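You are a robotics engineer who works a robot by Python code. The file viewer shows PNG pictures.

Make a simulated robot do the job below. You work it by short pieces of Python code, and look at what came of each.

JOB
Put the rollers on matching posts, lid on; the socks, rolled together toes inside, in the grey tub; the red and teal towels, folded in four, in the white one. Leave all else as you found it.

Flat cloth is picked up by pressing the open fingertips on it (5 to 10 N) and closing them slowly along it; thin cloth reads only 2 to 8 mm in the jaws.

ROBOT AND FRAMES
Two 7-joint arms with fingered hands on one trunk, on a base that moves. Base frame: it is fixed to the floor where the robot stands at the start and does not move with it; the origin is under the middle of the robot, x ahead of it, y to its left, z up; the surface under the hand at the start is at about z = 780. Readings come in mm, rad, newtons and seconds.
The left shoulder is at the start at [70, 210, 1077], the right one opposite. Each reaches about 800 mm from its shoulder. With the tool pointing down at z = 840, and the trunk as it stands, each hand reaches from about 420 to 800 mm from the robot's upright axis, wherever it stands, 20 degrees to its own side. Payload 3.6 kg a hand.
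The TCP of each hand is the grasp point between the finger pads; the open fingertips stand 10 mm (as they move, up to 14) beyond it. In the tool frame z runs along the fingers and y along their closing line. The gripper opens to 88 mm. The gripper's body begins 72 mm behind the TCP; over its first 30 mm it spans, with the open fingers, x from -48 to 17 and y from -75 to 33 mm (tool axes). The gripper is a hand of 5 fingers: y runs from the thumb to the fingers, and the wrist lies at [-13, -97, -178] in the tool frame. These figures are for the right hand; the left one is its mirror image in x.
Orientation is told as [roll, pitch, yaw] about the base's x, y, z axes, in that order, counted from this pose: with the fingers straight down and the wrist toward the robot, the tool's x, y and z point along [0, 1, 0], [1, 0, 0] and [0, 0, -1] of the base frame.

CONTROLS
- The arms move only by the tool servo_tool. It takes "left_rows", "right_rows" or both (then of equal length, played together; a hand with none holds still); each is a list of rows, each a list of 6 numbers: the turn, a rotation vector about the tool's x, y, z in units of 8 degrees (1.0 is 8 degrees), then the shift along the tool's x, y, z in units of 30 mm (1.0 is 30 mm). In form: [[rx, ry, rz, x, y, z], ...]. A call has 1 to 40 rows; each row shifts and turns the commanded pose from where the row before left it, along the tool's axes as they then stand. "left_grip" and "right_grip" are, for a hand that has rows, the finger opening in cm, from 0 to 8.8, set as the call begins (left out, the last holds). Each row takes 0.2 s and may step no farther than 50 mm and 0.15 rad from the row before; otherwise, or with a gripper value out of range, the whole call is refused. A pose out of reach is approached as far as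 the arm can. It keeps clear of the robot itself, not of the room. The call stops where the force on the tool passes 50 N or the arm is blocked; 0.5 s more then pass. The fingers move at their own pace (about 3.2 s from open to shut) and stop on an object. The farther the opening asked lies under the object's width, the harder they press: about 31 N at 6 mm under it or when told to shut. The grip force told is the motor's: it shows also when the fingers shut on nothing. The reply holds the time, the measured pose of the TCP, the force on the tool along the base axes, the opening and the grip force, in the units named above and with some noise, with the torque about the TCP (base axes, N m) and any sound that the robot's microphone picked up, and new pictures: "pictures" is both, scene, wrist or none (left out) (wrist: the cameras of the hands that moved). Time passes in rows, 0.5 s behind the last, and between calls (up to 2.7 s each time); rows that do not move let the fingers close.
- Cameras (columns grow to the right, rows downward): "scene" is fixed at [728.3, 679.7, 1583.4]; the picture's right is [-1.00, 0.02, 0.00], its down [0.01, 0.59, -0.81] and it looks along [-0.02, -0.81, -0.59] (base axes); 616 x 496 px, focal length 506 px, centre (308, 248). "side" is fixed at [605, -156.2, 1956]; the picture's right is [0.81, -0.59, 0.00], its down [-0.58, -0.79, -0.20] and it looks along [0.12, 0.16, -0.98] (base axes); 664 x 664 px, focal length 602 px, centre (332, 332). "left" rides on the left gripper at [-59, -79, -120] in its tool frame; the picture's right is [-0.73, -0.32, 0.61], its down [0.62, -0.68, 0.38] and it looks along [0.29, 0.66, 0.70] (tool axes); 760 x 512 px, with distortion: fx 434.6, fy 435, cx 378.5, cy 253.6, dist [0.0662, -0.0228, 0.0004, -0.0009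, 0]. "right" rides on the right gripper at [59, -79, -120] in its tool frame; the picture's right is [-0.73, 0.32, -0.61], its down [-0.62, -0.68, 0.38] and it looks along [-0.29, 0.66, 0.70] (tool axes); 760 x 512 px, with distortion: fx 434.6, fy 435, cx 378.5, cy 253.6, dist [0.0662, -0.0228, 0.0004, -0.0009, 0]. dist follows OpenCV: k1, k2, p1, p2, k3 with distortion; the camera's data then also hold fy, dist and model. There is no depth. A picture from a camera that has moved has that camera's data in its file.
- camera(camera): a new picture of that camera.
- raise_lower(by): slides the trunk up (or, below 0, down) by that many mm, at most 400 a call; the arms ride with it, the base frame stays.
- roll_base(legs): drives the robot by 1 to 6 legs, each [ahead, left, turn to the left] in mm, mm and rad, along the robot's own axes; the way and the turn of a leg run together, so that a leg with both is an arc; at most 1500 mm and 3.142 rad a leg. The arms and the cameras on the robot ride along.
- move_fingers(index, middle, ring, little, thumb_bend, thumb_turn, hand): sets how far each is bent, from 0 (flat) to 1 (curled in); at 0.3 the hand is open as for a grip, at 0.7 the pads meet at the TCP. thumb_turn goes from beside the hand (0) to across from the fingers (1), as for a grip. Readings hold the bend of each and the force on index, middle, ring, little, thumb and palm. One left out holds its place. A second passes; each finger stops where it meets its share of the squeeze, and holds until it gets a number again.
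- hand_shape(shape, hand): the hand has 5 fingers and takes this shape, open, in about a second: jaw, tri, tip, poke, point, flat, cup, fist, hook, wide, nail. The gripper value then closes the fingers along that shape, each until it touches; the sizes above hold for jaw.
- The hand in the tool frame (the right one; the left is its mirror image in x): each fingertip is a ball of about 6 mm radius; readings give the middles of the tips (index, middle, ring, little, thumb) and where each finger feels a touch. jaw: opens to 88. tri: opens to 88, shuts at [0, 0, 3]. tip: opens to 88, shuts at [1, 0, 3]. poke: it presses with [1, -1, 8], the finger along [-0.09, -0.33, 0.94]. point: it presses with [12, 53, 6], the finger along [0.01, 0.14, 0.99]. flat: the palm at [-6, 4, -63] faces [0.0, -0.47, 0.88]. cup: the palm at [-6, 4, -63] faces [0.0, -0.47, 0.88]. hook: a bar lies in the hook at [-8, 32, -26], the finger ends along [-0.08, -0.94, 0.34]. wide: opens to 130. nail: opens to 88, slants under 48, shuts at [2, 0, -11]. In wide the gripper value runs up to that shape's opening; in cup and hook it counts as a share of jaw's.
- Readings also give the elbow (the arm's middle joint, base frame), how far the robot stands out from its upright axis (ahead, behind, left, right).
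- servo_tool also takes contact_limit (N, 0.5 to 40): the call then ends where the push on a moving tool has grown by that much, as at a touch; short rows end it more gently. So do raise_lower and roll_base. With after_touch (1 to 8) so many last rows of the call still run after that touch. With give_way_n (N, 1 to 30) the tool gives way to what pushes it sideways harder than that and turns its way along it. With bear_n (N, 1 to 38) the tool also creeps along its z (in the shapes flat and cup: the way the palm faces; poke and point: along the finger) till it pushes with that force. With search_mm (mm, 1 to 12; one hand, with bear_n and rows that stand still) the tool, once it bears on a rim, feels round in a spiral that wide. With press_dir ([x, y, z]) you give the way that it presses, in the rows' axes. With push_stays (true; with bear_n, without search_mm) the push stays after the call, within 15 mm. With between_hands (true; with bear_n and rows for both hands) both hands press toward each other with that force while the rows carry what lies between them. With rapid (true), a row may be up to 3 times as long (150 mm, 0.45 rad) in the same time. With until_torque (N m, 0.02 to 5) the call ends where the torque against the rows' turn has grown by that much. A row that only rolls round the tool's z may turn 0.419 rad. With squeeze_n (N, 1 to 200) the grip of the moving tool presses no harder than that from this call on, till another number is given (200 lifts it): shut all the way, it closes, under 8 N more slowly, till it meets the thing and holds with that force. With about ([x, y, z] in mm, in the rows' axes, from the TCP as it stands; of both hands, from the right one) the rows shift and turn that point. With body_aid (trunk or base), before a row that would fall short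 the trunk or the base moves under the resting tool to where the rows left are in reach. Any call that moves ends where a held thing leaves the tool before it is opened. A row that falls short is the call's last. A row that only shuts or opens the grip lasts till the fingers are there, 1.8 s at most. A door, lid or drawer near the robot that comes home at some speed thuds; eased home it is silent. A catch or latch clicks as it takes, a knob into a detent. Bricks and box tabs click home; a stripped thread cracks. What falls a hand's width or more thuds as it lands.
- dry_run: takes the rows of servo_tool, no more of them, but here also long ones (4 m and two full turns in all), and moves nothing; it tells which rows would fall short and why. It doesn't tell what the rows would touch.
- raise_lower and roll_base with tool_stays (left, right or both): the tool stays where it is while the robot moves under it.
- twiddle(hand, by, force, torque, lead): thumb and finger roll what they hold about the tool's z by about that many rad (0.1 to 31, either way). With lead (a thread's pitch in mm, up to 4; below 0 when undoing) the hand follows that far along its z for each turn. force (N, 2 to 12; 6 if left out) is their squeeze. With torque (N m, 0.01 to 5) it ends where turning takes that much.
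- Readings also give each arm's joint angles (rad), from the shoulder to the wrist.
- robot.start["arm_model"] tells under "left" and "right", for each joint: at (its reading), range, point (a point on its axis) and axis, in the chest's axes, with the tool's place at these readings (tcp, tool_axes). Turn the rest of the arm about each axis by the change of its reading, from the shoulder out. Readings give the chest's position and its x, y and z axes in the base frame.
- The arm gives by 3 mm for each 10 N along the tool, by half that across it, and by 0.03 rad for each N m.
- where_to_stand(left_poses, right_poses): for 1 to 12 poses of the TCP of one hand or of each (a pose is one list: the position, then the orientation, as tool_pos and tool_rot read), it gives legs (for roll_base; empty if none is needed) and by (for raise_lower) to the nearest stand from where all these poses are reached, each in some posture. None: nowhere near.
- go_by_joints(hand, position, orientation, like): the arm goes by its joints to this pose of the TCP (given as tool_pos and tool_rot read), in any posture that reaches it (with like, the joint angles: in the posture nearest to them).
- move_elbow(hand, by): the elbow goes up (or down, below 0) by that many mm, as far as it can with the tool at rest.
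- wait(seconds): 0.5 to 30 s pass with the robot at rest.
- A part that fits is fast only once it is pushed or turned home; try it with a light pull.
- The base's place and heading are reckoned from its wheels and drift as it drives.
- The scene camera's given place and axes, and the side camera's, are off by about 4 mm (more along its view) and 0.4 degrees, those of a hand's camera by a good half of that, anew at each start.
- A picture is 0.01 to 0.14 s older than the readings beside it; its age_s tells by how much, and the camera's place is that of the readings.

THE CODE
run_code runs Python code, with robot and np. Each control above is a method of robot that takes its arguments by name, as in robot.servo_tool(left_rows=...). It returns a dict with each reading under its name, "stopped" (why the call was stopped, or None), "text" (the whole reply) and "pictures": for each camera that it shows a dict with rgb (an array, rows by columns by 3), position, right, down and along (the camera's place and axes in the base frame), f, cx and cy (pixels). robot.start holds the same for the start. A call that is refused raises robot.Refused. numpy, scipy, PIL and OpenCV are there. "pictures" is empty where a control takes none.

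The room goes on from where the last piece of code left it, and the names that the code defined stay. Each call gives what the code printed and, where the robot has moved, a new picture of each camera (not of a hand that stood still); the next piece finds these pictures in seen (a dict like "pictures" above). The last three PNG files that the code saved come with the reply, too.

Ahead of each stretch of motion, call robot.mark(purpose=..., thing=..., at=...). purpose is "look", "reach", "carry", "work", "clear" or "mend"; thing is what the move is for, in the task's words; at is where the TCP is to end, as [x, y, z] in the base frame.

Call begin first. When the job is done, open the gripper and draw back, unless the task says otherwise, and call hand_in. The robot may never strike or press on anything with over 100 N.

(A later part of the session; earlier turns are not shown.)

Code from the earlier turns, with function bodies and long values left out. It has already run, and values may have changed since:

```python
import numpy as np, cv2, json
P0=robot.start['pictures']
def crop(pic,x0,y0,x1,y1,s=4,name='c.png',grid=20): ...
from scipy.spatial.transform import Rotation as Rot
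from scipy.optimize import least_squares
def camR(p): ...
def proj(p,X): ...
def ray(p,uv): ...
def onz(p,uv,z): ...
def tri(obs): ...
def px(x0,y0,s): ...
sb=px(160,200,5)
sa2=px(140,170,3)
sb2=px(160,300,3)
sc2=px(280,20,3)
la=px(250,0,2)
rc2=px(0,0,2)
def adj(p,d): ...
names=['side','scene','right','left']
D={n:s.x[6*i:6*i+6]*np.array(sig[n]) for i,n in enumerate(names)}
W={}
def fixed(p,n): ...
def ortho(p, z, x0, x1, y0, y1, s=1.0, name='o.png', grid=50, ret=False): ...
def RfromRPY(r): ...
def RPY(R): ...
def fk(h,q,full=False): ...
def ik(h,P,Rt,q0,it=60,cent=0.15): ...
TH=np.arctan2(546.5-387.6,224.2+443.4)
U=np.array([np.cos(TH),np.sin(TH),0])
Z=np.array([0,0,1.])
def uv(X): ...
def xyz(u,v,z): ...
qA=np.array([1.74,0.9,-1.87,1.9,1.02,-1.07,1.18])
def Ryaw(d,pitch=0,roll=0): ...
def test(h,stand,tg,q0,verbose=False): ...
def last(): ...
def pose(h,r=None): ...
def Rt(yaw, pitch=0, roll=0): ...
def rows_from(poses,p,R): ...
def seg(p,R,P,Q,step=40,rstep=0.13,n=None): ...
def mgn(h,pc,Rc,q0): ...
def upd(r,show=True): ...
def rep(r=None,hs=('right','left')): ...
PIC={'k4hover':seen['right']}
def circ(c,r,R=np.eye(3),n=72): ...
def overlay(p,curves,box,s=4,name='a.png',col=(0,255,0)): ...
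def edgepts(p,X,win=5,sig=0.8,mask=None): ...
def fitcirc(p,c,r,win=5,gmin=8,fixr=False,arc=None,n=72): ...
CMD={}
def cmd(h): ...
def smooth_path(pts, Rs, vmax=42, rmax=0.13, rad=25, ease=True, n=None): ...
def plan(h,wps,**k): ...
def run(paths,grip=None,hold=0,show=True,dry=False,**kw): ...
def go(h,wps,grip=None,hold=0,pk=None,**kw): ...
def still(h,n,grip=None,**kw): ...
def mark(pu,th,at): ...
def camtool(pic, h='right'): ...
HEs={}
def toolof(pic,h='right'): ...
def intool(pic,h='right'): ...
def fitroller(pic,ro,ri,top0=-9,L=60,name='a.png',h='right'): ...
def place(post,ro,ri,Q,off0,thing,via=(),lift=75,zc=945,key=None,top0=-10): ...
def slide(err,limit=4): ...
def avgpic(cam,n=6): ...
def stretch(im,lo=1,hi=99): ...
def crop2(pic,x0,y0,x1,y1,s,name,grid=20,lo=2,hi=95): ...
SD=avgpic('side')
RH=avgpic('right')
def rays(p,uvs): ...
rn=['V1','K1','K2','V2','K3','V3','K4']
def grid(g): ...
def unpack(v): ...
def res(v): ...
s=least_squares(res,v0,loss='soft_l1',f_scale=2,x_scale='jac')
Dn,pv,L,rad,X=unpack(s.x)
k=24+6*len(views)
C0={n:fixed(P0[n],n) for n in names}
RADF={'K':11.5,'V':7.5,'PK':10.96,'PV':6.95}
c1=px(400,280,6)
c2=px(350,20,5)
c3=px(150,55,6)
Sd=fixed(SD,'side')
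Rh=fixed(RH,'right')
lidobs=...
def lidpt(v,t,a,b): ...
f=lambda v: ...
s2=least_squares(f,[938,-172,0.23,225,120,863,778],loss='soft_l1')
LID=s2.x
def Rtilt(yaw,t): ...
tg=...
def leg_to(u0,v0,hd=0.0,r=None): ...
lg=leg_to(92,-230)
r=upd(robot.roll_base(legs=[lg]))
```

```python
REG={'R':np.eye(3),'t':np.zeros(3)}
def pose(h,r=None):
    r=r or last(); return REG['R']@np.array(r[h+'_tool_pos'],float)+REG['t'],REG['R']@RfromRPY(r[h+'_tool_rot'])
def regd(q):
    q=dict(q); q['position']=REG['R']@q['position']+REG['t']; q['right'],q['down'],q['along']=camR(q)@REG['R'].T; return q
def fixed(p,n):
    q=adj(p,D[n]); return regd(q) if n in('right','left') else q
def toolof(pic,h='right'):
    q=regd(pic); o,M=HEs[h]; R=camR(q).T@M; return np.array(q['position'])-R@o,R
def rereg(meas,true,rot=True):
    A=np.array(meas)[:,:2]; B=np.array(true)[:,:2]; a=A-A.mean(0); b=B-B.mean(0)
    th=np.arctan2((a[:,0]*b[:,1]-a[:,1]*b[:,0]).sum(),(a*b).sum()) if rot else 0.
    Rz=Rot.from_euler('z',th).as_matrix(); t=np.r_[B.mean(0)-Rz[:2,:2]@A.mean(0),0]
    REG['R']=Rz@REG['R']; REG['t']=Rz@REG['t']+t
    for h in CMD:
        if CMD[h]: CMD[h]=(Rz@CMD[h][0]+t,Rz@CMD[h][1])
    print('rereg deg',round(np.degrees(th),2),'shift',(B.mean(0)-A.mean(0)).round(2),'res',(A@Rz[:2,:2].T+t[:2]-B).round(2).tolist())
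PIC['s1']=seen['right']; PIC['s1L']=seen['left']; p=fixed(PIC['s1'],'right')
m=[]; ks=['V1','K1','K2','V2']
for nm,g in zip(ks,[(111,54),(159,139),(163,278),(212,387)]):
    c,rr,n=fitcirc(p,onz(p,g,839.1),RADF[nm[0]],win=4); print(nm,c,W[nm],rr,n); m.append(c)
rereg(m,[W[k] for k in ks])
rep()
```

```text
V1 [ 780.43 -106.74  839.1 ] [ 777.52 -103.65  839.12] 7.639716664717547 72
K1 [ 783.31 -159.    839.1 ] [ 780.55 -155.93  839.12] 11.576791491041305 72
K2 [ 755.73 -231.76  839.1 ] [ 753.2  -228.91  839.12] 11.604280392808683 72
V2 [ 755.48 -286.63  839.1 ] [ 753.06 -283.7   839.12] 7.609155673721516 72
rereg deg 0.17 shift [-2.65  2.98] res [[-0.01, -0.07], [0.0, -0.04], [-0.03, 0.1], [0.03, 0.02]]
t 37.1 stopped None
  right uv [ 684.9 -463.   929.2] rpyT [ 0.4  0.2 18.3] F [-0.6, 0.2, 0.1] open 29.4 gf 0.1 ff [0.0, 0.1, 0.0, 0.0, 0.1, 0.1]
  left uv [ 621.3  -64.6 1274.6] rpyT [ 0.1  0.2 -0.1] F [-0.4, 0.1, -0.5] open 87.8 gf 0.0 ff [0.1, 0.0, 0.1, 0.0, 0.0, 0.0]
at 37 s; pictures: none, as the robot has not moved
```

```python
def pick(nm,Q,op,thing,via=(),z=831,dz=55,sq=9):
    G=np.r_[W[nm][:2],z]-np.r_[(Q@np.array([0,-1.,0]))[:2],0]; mark('reach',thing,G)
    go('right',list(via)+[(G+[0,0,dz],Q),(G,Q)],grip=op,pk=dict(rad=25,vmax=36))
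    r=still('right',1,grip=0,squeeze_n=sq,show=False); rep(r,['right']); print(r['right_fingertips'])
    return r
r=pick('V2',Rt(-5),42,'purple roller',dz=40)
err,v=place(W['PV2'][:2],12.6,7.5,Rt(0),[0.5,-1.5],'purple roller',key='v2low',top0=-8.5,lift=95,zc=950)
```

```text
err right [-1.   0.4  1. ] [-0.1  0.2  0.1] rows 6
t 38.9 stopped None
  right uv [ 667.  -449.8  832. ] rpyT [-0.1  0.2 -4.9] F [-0.3, 0.2, 0.1] open 40.6 gf 0.1 ff [0.0, 0.1, 0.0, 0.0, 0.0, 0.0]
  >> ["right joints allow a turn about the tool's z of: [1.571, -1.92]"]
t 41.0 stopped None
  right uv [ 667.1 -449.6  832. ] rpyT [-0.1  0.2 -4.9] F [-0.4, 0.4, 0.2] open 0.0 gf 2.4 ff [0.1, 0.0, 0.1, 0.0, 0.0, 0.0]
[[6.6, 2.2, 3.0], [-8.2, 0.7, 3.4], [-20.9, -5.8, -47.7], [-29.6, -5.7, -52.3], [-0.1, -4.4, 1.8]]
  err right [-0.1  0.4 -0.2] [ 0.  -0.1  0.1] rows 10
t 44.1 stopped None
  right uv [ 515.5 -407.6  920.8] rpyT [ 0.  -0.1  0.1] F [-0.5, 0.2, 0.1] open 0.0 gf 3.0 ff [0.0, 0.0, 0.1, 0.0, 0.1, 0.1]
  >> ["right joints allow a turn about the tool's z of: [1.92, -2.793]"]
in hand [-0.21  2.26 -3.17 -4.04 -0.56] 0.43 40
bottom [ 596.37 -281.08  861.99] err [ 2.   -3.73]
at 44 s; pictures: scene, right, side, a.png
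```

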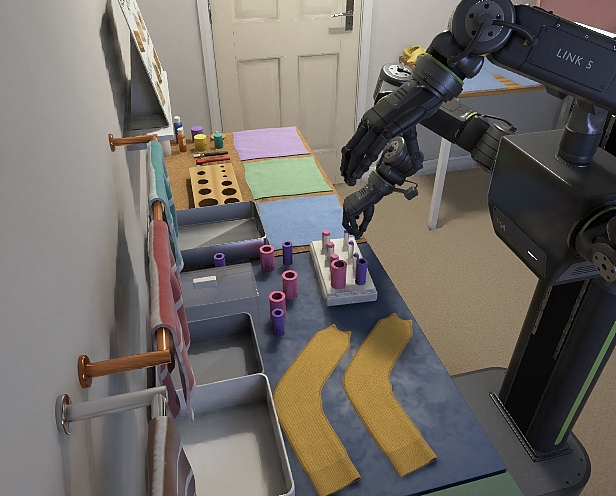

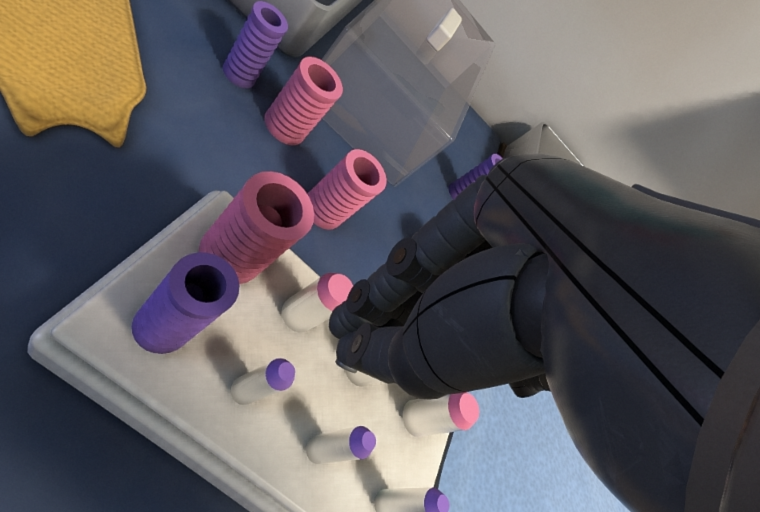

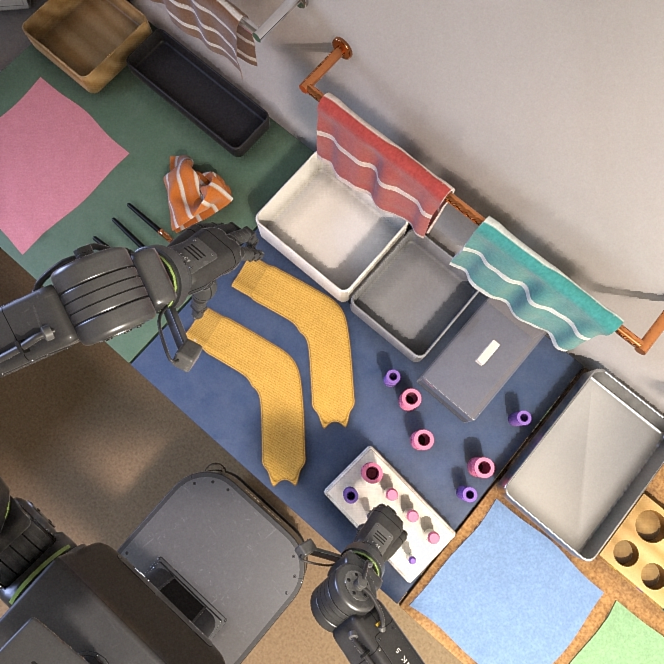

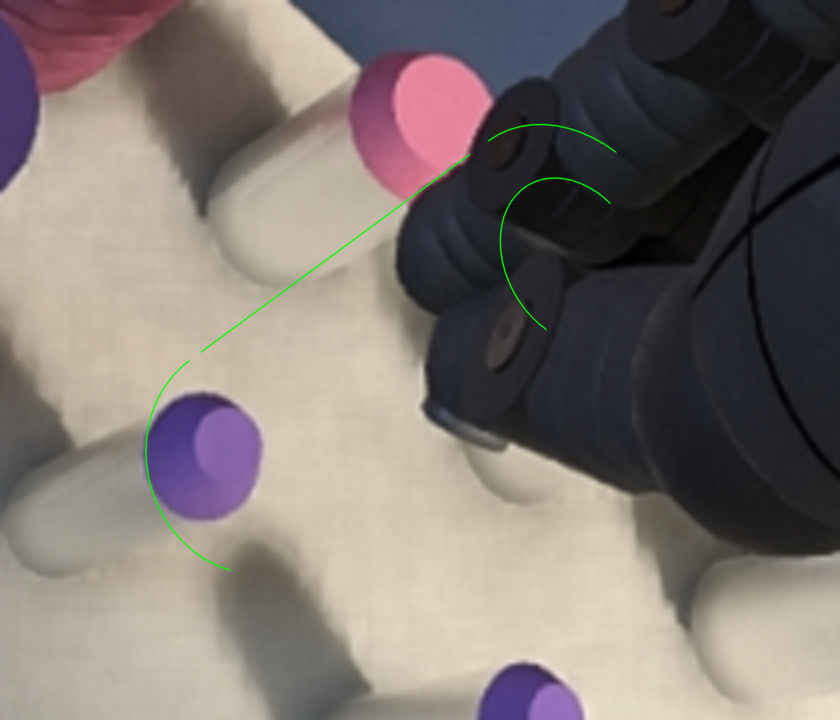

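```python
SD=avgpic('side',4); SC=avgpic('scene',4); Sd=fixed(SD,'side'); Sc=fixed(SC,'scene')
for nm,p_,g in (('side',Sd,(469.5,494)),('scene',Sc,(287.5,244.5))):
    print(nm,fitcirc(p_,onz(p_,g,839.1),7.5,win=2,gmin=4))
for nm in ('K3','K2','V3'): print(nm,W[nm],fitcirc(Sd,W[nm],RADF[nm[0]],win=2,gmin=4))
crop(SD,420,420,540,540,8,'a.png',10); crop(SC,240,220,330,300,10,'b.png',10)
p=fixed(PIC['v2low'],'right')
def fitpost(p,nm,win=5):
    t=nm[:-1]; c=W[nm].copy(); w=(p['position']-c)[:2]; w/=np.linalg.norm(w)
    return fitcirc(p,c,RADF[t],win=win,gmin=5,fixr=True,arc=lambda d:(d[:,:2]@w)>-0.55*RADF[t])
for nm in ('PV2','PV3','PK4','PK2'): c,rr,n=fitpost(p,nm); print(nm,c-W[nm],n)
for nm in ('V1','K1','K2'): c,rr,n=fitcirc(p,W[nm],RADF[nm[0]]); print(nm,c-W[nm],n)
```

```text
side (array([ 760.4 , -354.61,  839.1 ]), np.float64(6.809726620216241), 72)
scene (array([ 760.15, -353.87,  839.1 ]), np.float64(6.449910712377072), 61)
K3 [ 811.37 -332.36  839.12] (array([ 811.23, -332.87,  839.12]), np.float64(10.83889161884835), 72)
K2 [ 753.2  -228.91  839.12] (array([ 753.19, -229.23,  839.12]), np.float64(10.716673501049922), 72)
V3 [ 926.46 -305.46  839.12] (array([ 926.5 , -305.87,  839.12]), np.float64(6.808799251919757), 72)
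PV2 [-0.19 -0.48  0.  ] 49
PV3 [-0.21 -0.52  0.  ] 47
PK4 [-0.06 -0.5   0.  ] 34
PK2 [-0.2  -0.44  0.  ] 31
V1 [-0.15 -0.19  0.  ] 72
K1 [-0.16 -0.24  0.  ] 72
K2 [-0.17 -0.08  0.  ] 72
at 49 s; pictures: a.png, b.png
```

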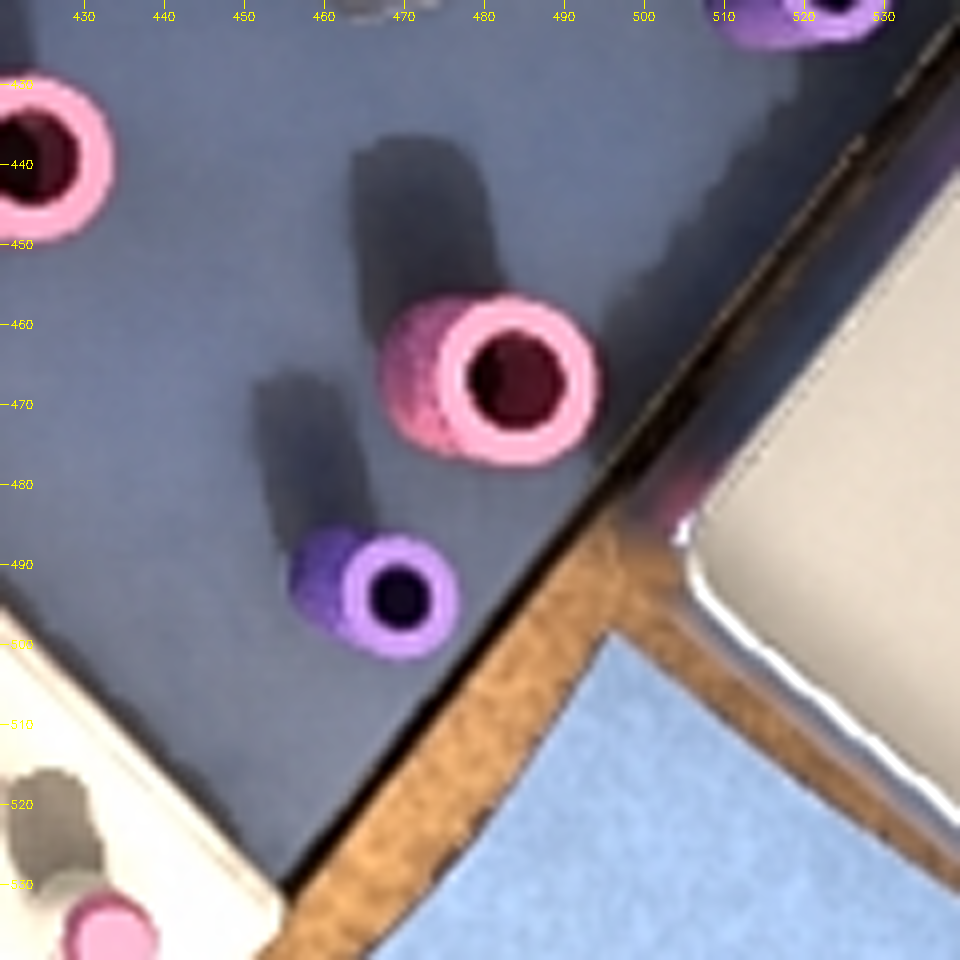

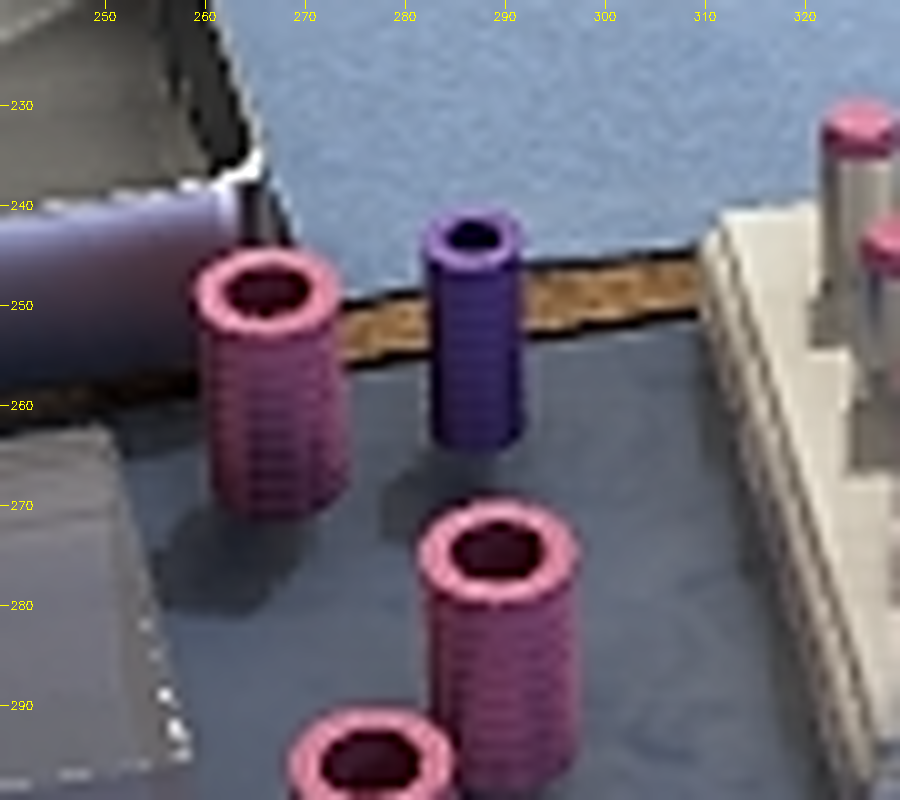

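```python
for k_ in [k for k in W if k[:2] in('PK','PV')]: W[k_]=W[k_]+[-0.2,-0.45,0]
W['V2']=np.array([760.4,-354.2,839.1])
def hover(nm,Q,op,thing,via=(),dz=50,purpose='reach'):
    G=np.r_[W[nm][:2],829]; mark(purpose,thing,G)
    r=go('right',list(via)+[(G+[0,0,dz],Q)],grip=op,pk=dict(rad=25,vmax=38),hold=1,pictures='wrist',show=False); rep(r,['right'])
    pic=r['pictures']['right']; PIC[nm+'hover']=pic; p=fixed(pic,'right')
    c,rr,n=fitcirc(p,W[nm],RADF[nm[0]],win=6,fixr=True); print(nm,'seen',c,c-W[nm],n)
    overlay(p,[circ(c,rr)],(200,280,400,450),4,'b.png')
    if n>30 and np.linalg.norm(c-W[nm])<4: W[nm]=c
    return n
def grasp(nm,Q,z=828.5,sq=5,minop=12):
    CMD['right']=None
    G=np.r_[W[nm][:2],z]-np.r_[(Q@np.array([0,-0.5,0]))[:2],0]
    go('right',[(G,Q)],pk=dict(vmax=22))
    r=still('right',1,grip=0,squeeze_n=sq,show=False); rep(r,['right']); print(r['right_fingertips'])
    return r['right_opening']>minop
n=hover('V2',Rt(70),38,'purple roller',via=[(xyz(590,-460,925),Rt(35))],purpose='mend')
```

```text
t 52.0 stopped None
  right uv [ 656.9 -520.5  879. ] rpyT [-0.1 -0.1 70.3] F [-0.8, 0.3, 0.1] open 37.0 gf 0.0 ff [0.0, 0.0, 0.0, 0.1, 0.1, 0.0]
V2 seen [ 760.93 -354.18  839.1 ] [0.53 0.02 0.  ] 72
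at 52 s; pictures: scene, right, side, b.png
```

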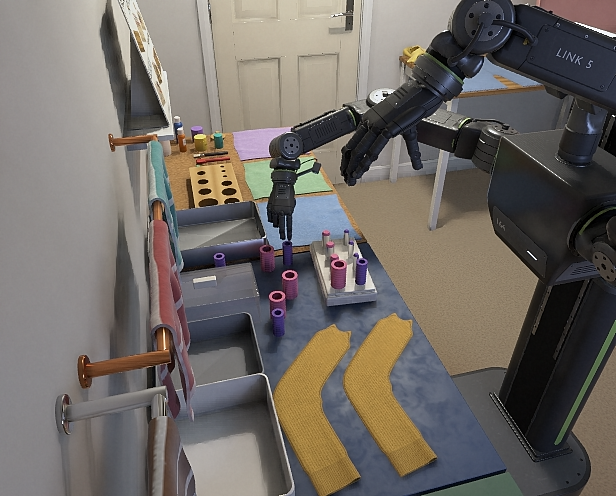

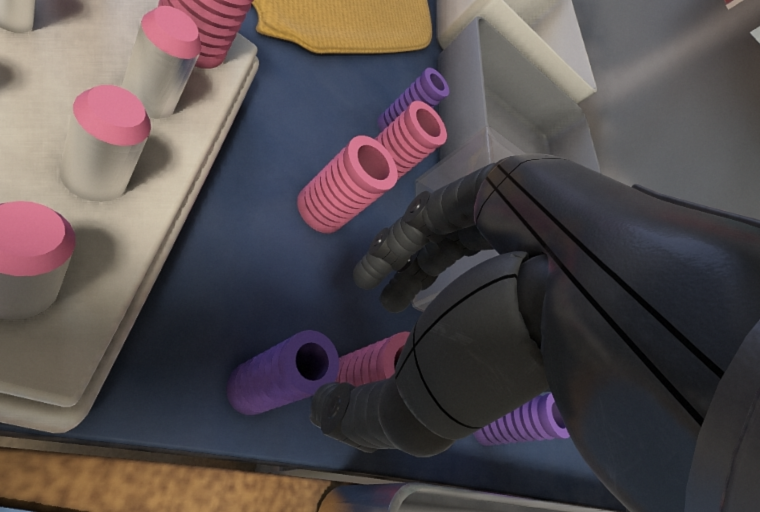

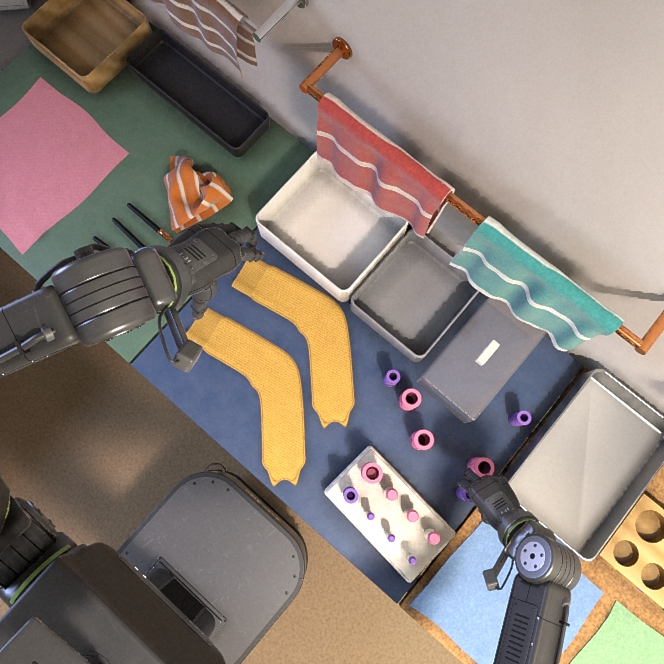

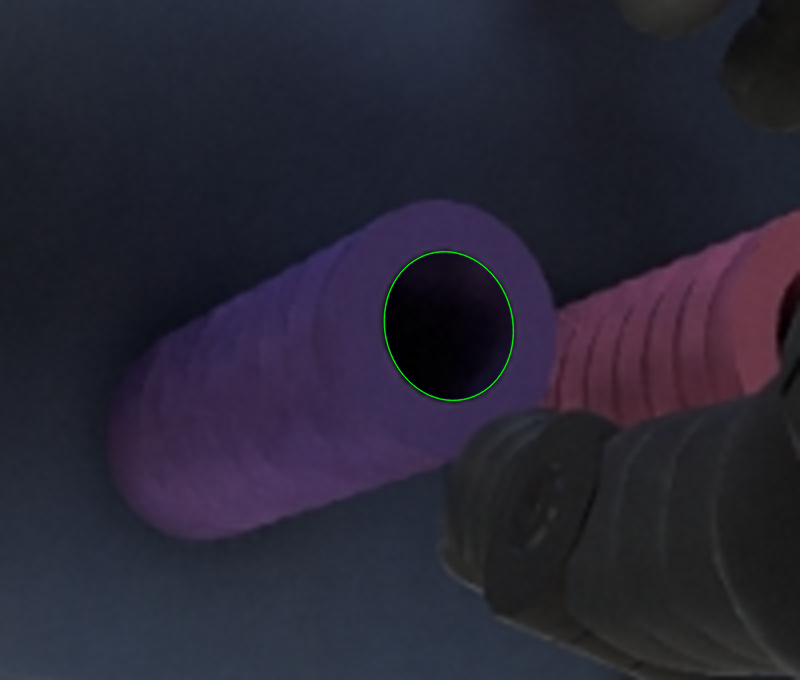

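```python
ok=grasp('V2',Rt(70)); print(ok)
```

```text
err right [ 0.9 -0.7  0.3] [ 0.1 -0.1 -0.2] rows 4
t 53.3 stopped None
  right uv [ 659.1 -521.2  828.8] rpyT [-0.1 -0.1 69.8] F [-0.3, 0.6, 0.3] open 37.0 gf 0.1 ff [0.1, 0.0, 0.0, 0.1, 0.0, 0.1]
  >> ["right joints allow a turn about the tool's z of: [0.698, -0.524]"]
t 55.0 stopped None
  right uv [ 659.2 -521.2  828.8] rpyT [-0.1 -0.1 69.8] F [-0.4, 0.5, 0.5] open 19.1 gf 5.0 ff [2.2, 2.5, 0.0, 0.0, 4.5, 0.0]
[[7.6, 14.6, 2.6], [-7.3, 14.9, 2.6], [-21.0, -6.0, -51.5], [-31.0, -6.1, -55.5], [0.0, -17.2, 2.4]]
True
at 55 s; pictures: scene, right, side
```

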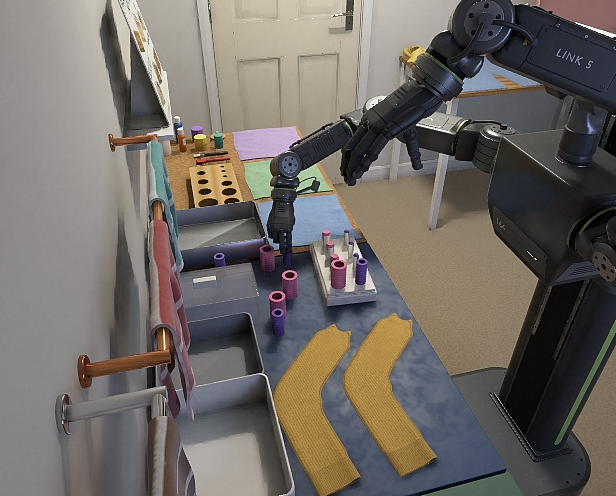

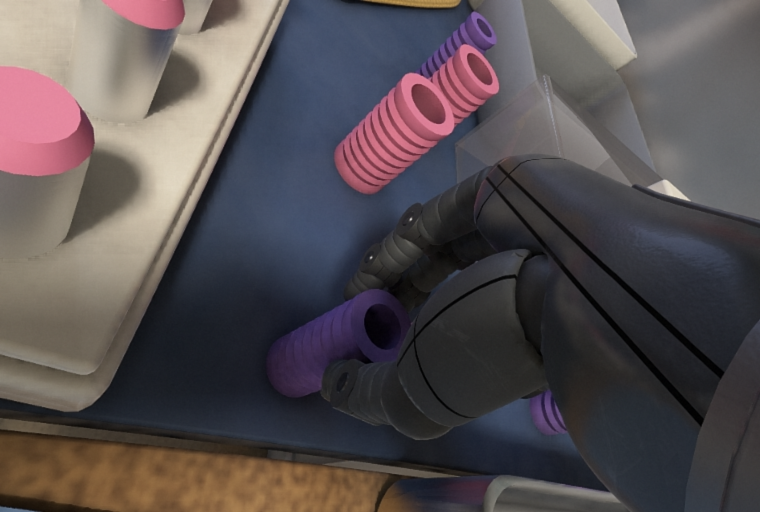

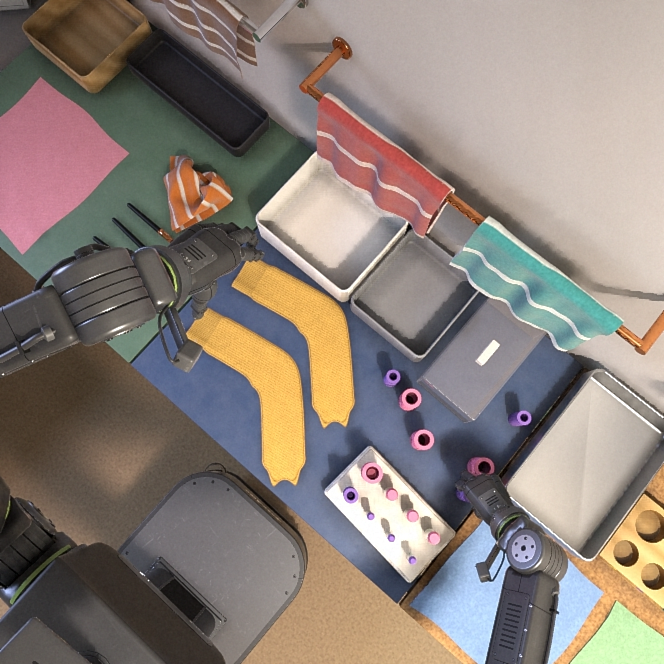

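```python
def slide(err,limit=4,zend=863):
    a,Q=pose('right'); CMD['right']=None; T=a[:2]-err
    r=run({'right':[(np.r_[T,z],Q) for z in (916,908,898,888,878,870,zend)]},contact_limit=limit)
    return pose('right')[0][2]
def letgo(op,rise=(0,3,10,28,50)):
    a,Q=cmd('right'); mark('clear','roller',a+[0,0,rise[-1]])
    return run({'right':[(a+[0,0,z],Q) for z in rise]},grip=op,show=False)
err,v=place(W['PV2'][:2],12.6,7.5,Rt(0),[0,-0.5],'purple roller',key='v2low',top0=-10.5,lift=112,zc=945)
if np.linalg.norm(err)<3 and last()['right_opening']>12: print(slide(err))
```

```text
err right [1.2 0.5 0.5] [-0.3  0.2 -0.1] rows 15
t 58.4 stopped None
  right uv [ 515.5 -407.7  921.5] rpyT [-0.3  0.3 -0.1] F [-0.4, 0.1, 0.0] open 18.8 gf 5.1 ff [2.3, 2.5, 0.0, 0.1, 4.6, 0.1]
  >> ["right joints allow a turn about the tool's z of: [1.92, -2.793]"]
in hand [  0.46  -1.64 -11.48   0.82  -1.27] 0.18 90
bottom [ 594.14 -276.86  870.92] err [-0.03  0.94]
  err right [-0.4 -0.3  2.9] [-0.   0.1  0. ] rows 7
t 61.6 stopped stopped in row 7 (right hand): the force on the tool changed by as much as was asked; the commanded pose now lies on the row's line, as far along as the tool got
  right uv [ 514.8 -408.7  865.9] rpyT [-0.3  0.4 -0.1] F [-0.5, 0.4, 1.2] open 20.5 gf 5.2 ff [2.1, 3.1, 0.1, 0.0, 4.7, 0.1]
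  >> ["right joints allow a turn about the tool's z of: [1.745, -3.142]", "stopped in row 7 (right hand): the force on the tool changed by as much as was asked; the commanded pose now lies on the row's line, as far along as the tool got"]
865.8999999999999
at 62 s; pictures: scene, right, side, a.png
```

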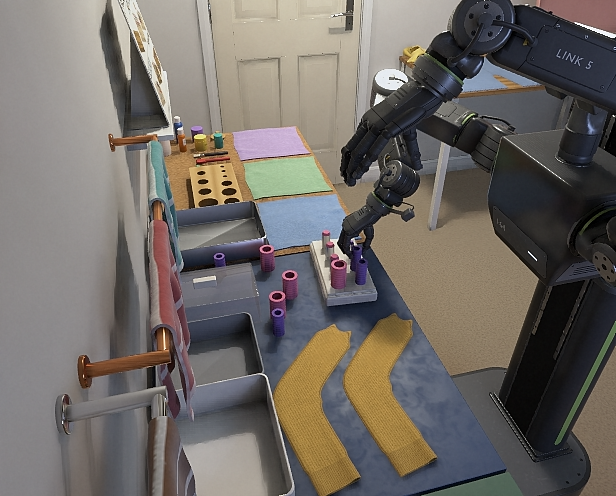

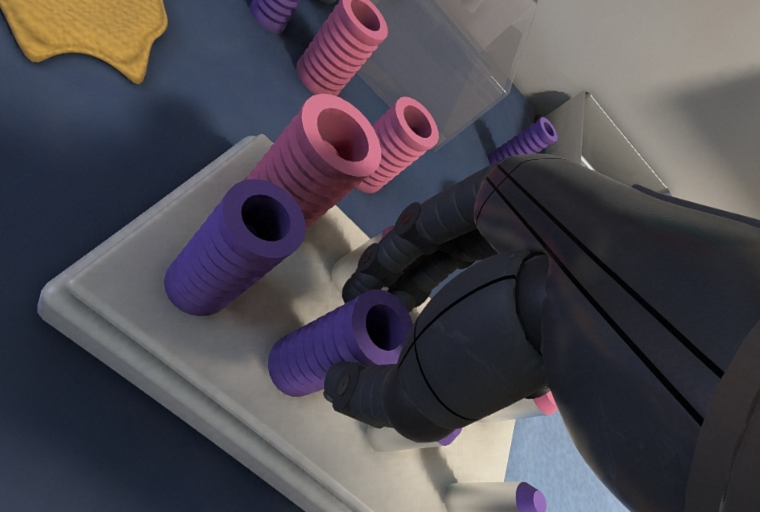

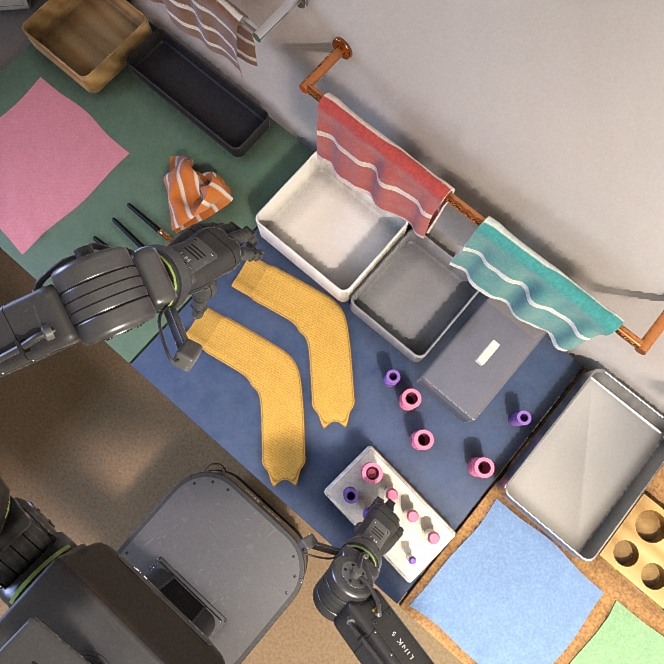

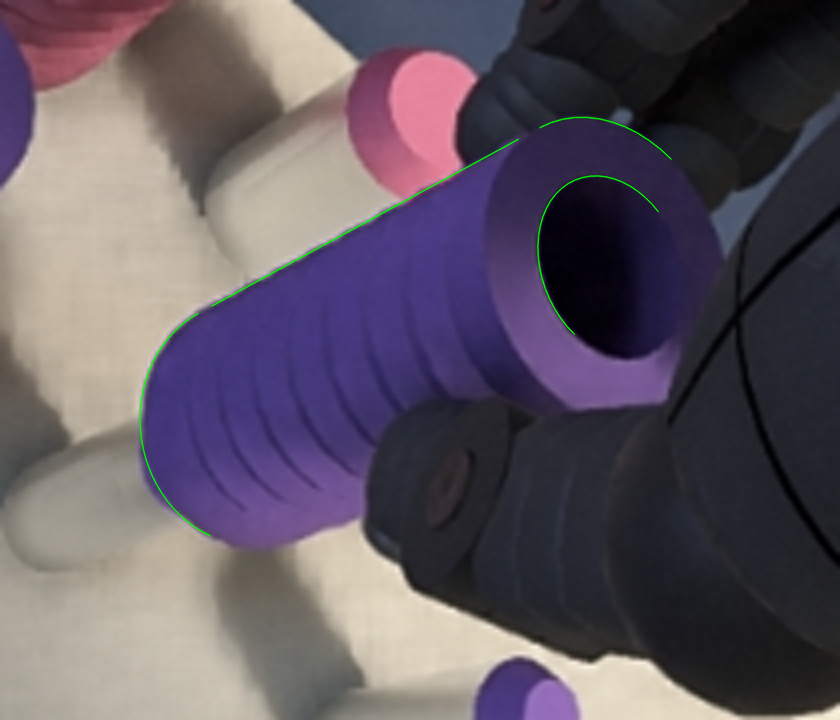

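```python
def letgo(op):
    a,Q=cmd('right'); mark('clear','roller',a+[0,0,40])
    still('right',1,grip=op,show=False); return (a+[0,0,48],Q)
w=letgo(34)
n=hover('V1',Rt(0),38,'purple roller',via=[w,(np.r_[W['V1'][:2]-40*U[:2],905],Rt(0))])
ok=n>30 and grasp('V1',Rt(0)); print(ok)
if ok:
    err,v=place(W['PV3'][:2],12.6,7.5,Rt(0),[0.5,-1],'purple roller',key='v1low',top0=-10.5,lift=118,zc=948)
    if np.linalg.norm(err)<3 and last()['right_opening']>12: print(slide(err))
```

```text
t 65.6 stopped None
  right uv [ 732.5 -280.4  881. ] rpyT [ 0.1 -0.1 -0.1] F [-0.6, 0.1, 0.1] open 38.0 gf 0.0 ff [0.0, 0.0, 0.0, 0.0, 0.0, 0.0]
V1 seen [ 777.08 -103.5   839.12] [-0.44  0.15  0.  ] 72
  err right [ 0.6 -0.3 -0.3] [ 0.  -0.2 -0.1] rows 4
t 67.5 stopped None
  right uv [ 733.  -281.1  828.2] rpyT [ 0.  -0.2 -0.1] F [-0.3, 0.2, 0.5] open 38.0 gf 0.1 ff [0.1, 0.0, 0.0, 0.0, 0.0, 0.1]
  >> ["right joints allow a turn about the tool's z of: [1.222, -1.571]"]
t 69.4 stopped None
  right uv [ 732.9 -281.3  828.4] rpyT [ 0.  -0.2 -0.1] F [-0.1, 0.3, 0.3] open 19.1 gf 4.0 ff [2.6, 1.2, 0.0, 0.1, 3.9, 0.1]
[[7.6, 14.3, 3.2], [-6.1, 13.5, 3.4], [-21.1, -4.2, -51.4], [-31.6, -7.0, -56.0], [-0.6, -18.5, 1.4]]
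True
  err right [-0.1 -2.2 -0.6] [ 0.2 -0.3 -0.2] rows 14
t 72.9 stopped None
  right uv [ 509.5 -461.1  920.4] rpyT [ 0.1 -0.3 -0.2] F [-0.2, 0.1, 0.1] open 17.8 gf 4.7 ff [3.1, 1.6, 0.0, 0.0, 4.7, 0.0]
  >> ["right joints allow a turn about the tool's z of: [1.571, -2.443]"]
in hand [  2.48  -1.99 -11.99  -0.14  -2.58] 0.11 88
bottom [ 600.19 -330.96  870.31] err [-1.31 -2.85]
at 73 s; pictures: scene, right, side, b.png, a.png
```

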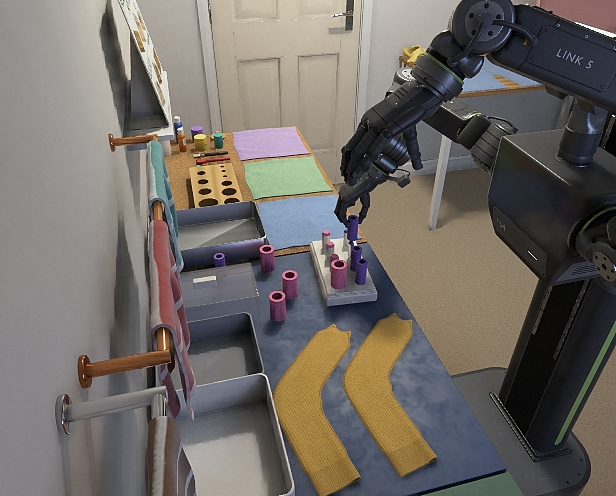

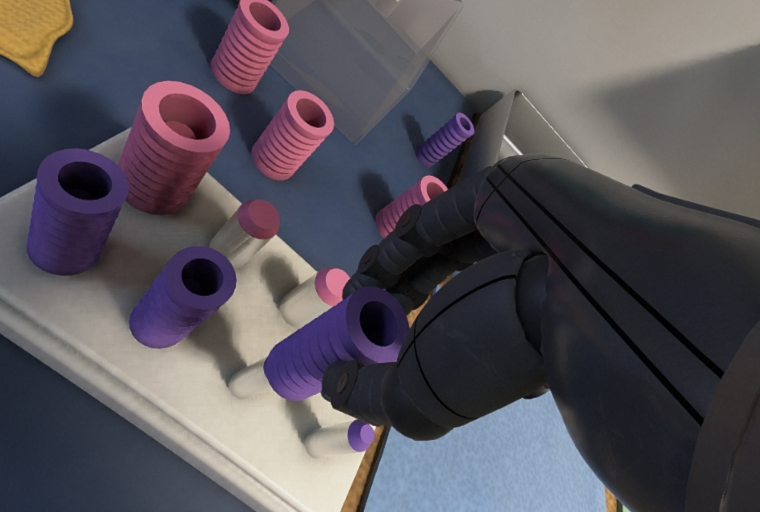

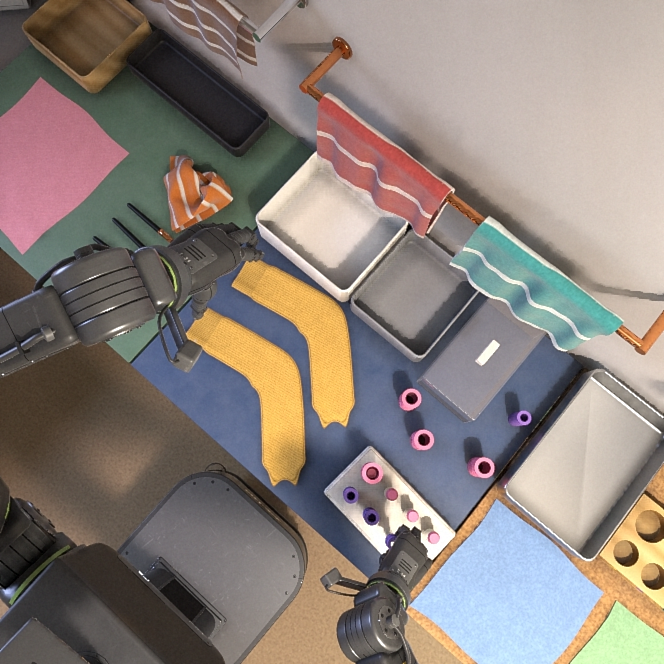

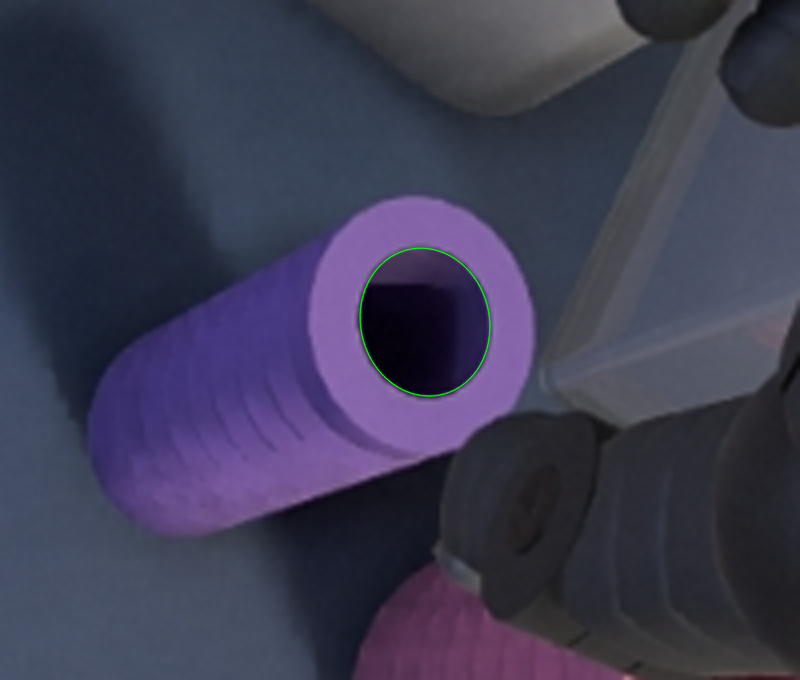

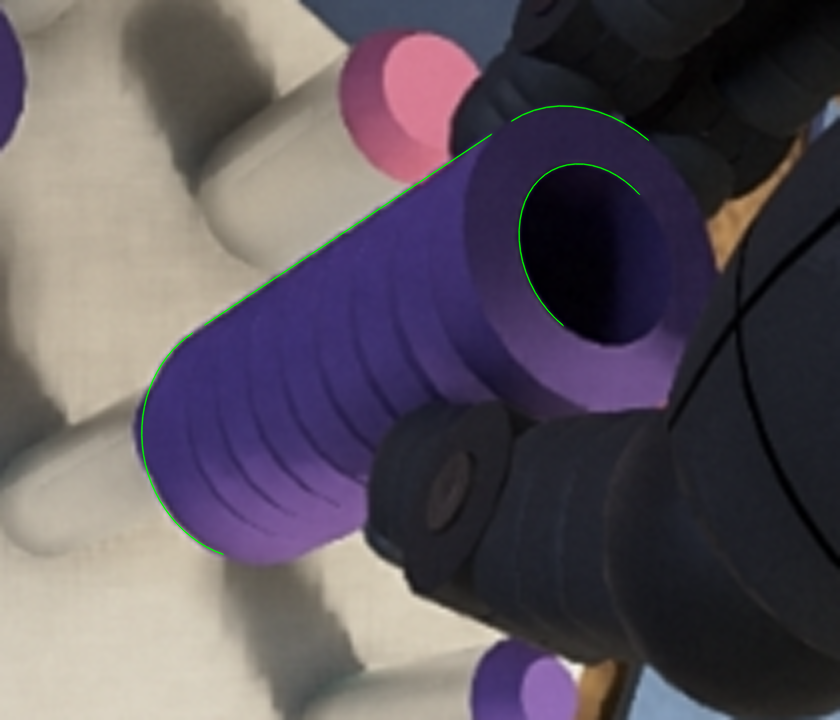

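```python
def slide2(post,ro,ri,top0=-11,fresh=True,limit=4,zend=863,v=None):
    pic=robot.camera(camera='right')['pictures']['right']
    if v is None: v,m,n=fitroller(pic,ro,ri,top0=top0,L=62,name='a.png')
    t,R=toolof(pic); b=np.r_[v[3:5],v[2]+62]; ax=R@(b-v[:3]); ax/=np.linalg.norm(ax)
    w=np.cross(ax,-Z)*0.8; Q=Rot.from_rotvec(w).as_matrix()@R; bw=t+R@b
    print('now',t.round(1),'in hand',v,'bottom err',(bw[:2]-post[:2]).round(1),'z',bw[2].round(1),'tilt',np.degrees(np.linalg.norm(w)/0.8).round(1))
    if np.linalg.norm(bw[:2]-post[:2])>6 or np.degrees(np.linalg.norm(w))>6: print('too far off'); return None
    CMD['right']=(t,R); o=Q@b
    zs=[min(bw[2]-1,868),862,855,845,835,825,818,zend-51]
    r=run({'right':[(np.r_[post[:2],z]-o,Q) for z in zs]},contact_limit=limit)
    zb=(pose('right')[0]+o)[2]; print('bottom z',zb); return zb
slide2(W['PV3'],12.6,7.5)
```

```text
now [ 602.4 -330.3  920.3] in hand [  2.45  -1.93 -11.92  -0.15  -2.55] bottom err [-1.3 -2.9] z 870.2 tilt 2.4
  err right [ 0.1 -0.3  3.5] [-0.  -0.   0.1] rows 8
t 76.2 stopped stopped in row 8 (right hand): the force on the tool changed by as much as was asked; the commanded pose now lies on the row's line, as far along as the tool got
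  right uv [ 511.4 -460.3  865.6] rpyT [ 1.9 -0.5 -0.1] F [0.0, -0.1, 1.1] open 19.1 gf 5.0 ff [3.9, 1.6, 0.0, 0.0, 5.5, 0.0]
  >> ["right joints allow a turn about the tool's z of: [1.92, -2.793]", "stopped in row 8 (right hand): the force on the tool changed by as much as was asked; the commanded pose now lies on the row's line, as far along as the tool got"]
bottom z 815.5220652958682
at 76 s; pictures: scene, right, side, a.png
```

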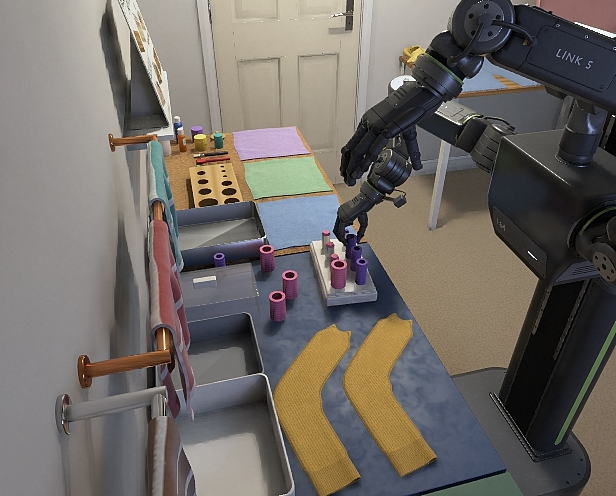

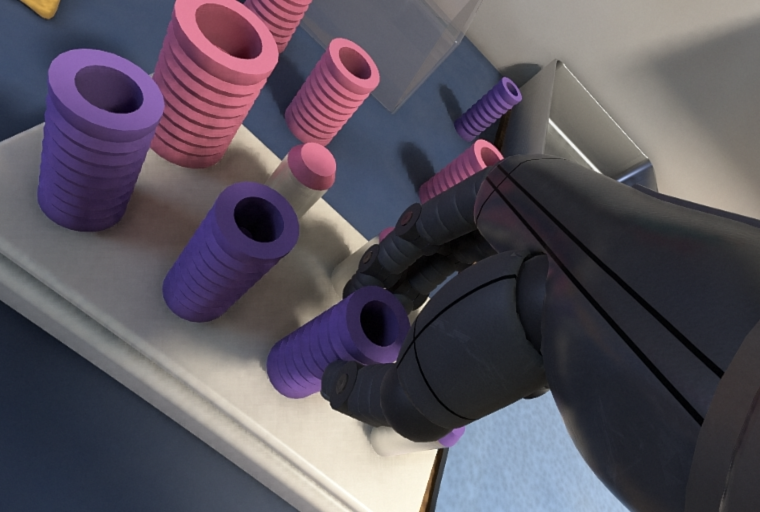

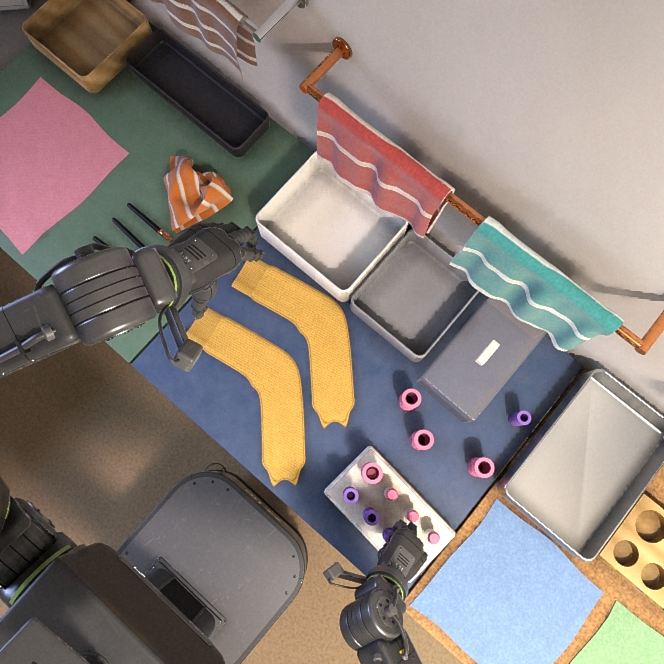

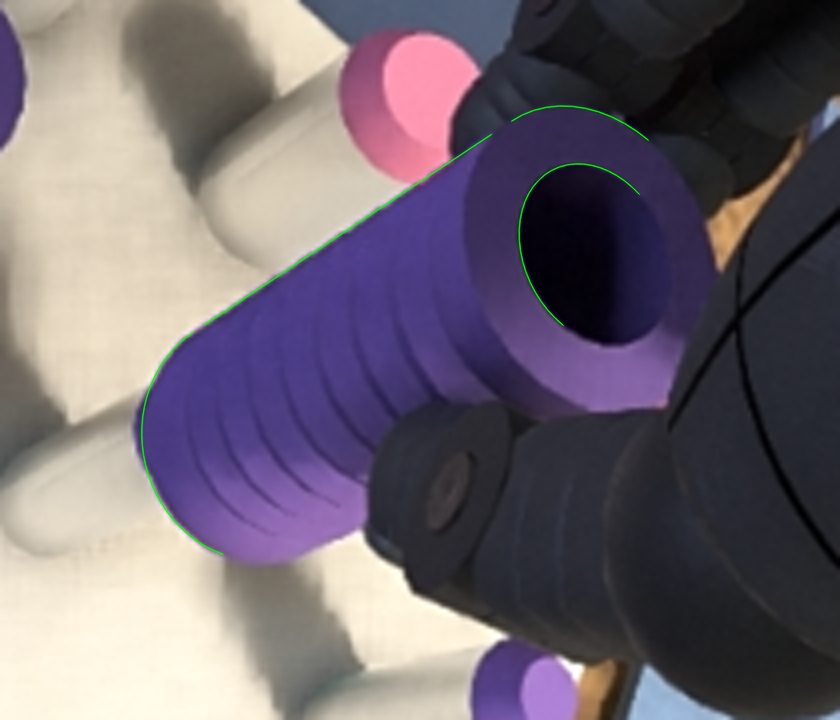

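```python
def carry(post,Q,off0,thing,lift=112,zc=948,via=()):
    a,Ra=cmd('right'); T=np.array(post[:2])-(Q@np.r_[off0,0])[:2]
    mark('carry',thing,np.r_[T,866])
    r=go('right',[(a+[0,0,lift],Ra)]+list(via)+[(np.r_[T,zc],Q),(np.r_[T,923],Q)],pk=dict(rad=35,vmax=38),hold=1,show=False); rep(r,['right'])
    return r['right_opening']>12
w=letgo(34)
n=hover('V3',Rt(5),38,'purple roller',via=[w,(np.r_[W['V3'][:2]-40*U[:2],900],Rt(5))])
ok=n>30 and grasp('V3',Rt(5)); print(ok)
if ok and carry(W['PV4'],Rt(0),[0.5,-1.5],'purple roller',lift=100): slide2(W['PV4'],12.6,7.5)
```

```text
t 81.3 stopped None
  right uv [ 830.6 -509.4  878.8] rpyT [0.1 0.2 4.9] F [-0.2, 0.2, 0.4] open 36.6 gf 0.0 ff [0.1, 0.1, 0.0, 0.0, 0.0, 0.0]
V3 seen [ 926.83 -305.39  839.12] [0.37 0.07 0.  ] 72
  err right [ 1.4  0.1 -0.2] [-0.2 -0.2  0.4] rows 4
t 83.0 stopped None
  right uv [ 832.8 -511.9  828.3] rpyT [-0.2 -0.2  5.4] F [-0.2, 0.2, 0.2] open 36.6 gf 0.1 ff [0.0, 0.1, 0.1, 0.0, 0.0, 0.0]
  >> ["right joints allow a turn about the tool's z of: [0.873, -0.175]"]
t 84.7 stopped None
  right uv [ 831.6 -511.5  828.5] rpyT [-0.1 -0.2  5.3] F [0.2, 0.2, 0.5] open 18.8 gf 5.0 ff [2.5, 1.5, 0.0, 0.0, 4.2, 0.1]
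[[7.3, 13.6, 4.4], [-7.6, 14.7, 3.1], [-21.1, -6.5, -50.6], [-30.8, -5.7, -56.0], [0.1, -17.6, 2.4]]
True
t 88.7 stopped None
  right uv [ 506.7 -510.9  922. ] rpyT [-0.1  0.   0.3] F [-0.3, 0.3, 0.2] open 17.2 gf 4.9 ff [2.8, 1.8, 0.0, 0.0, 4.2, 0.0]
now [ 611.2 -379.5  922. ] in hand [  0.1   -2.84 -11.64  -1.34  -1.3 ] bottom err [ 1.5 -2.8] z 871.6 tilt 2.1
  err right [-0.1 -0.5  3.5] [-0.2 -0.2  0.1] rows 8
t 92.0 stopped stopped in row 8 (right hand): the force on the tool changed by as much as was asked; the commanded pose now lies on the row's line, as far along as the tool got
  right uv [ 506.8 -509.1  865.8] rpyT [0.8 1.  0.4] F [-0.5, 0.5, 1.3] open 17.8 gf 4.9 ff [2.7, 2.6, 0.0, 0.0, 4.8, 0.0]
  >> ["right joints allow a turn about the tool's z of: [1.047, -2.443]", "stopped in row 8 (right hand): the force on the tool changed by as much as was asked; the commanded pose now lies on the row's line, as far along as the tool got"]
bottom z 815.4621972529582
at 92 s; pictures: scene, right, side, b.png, a.png
```

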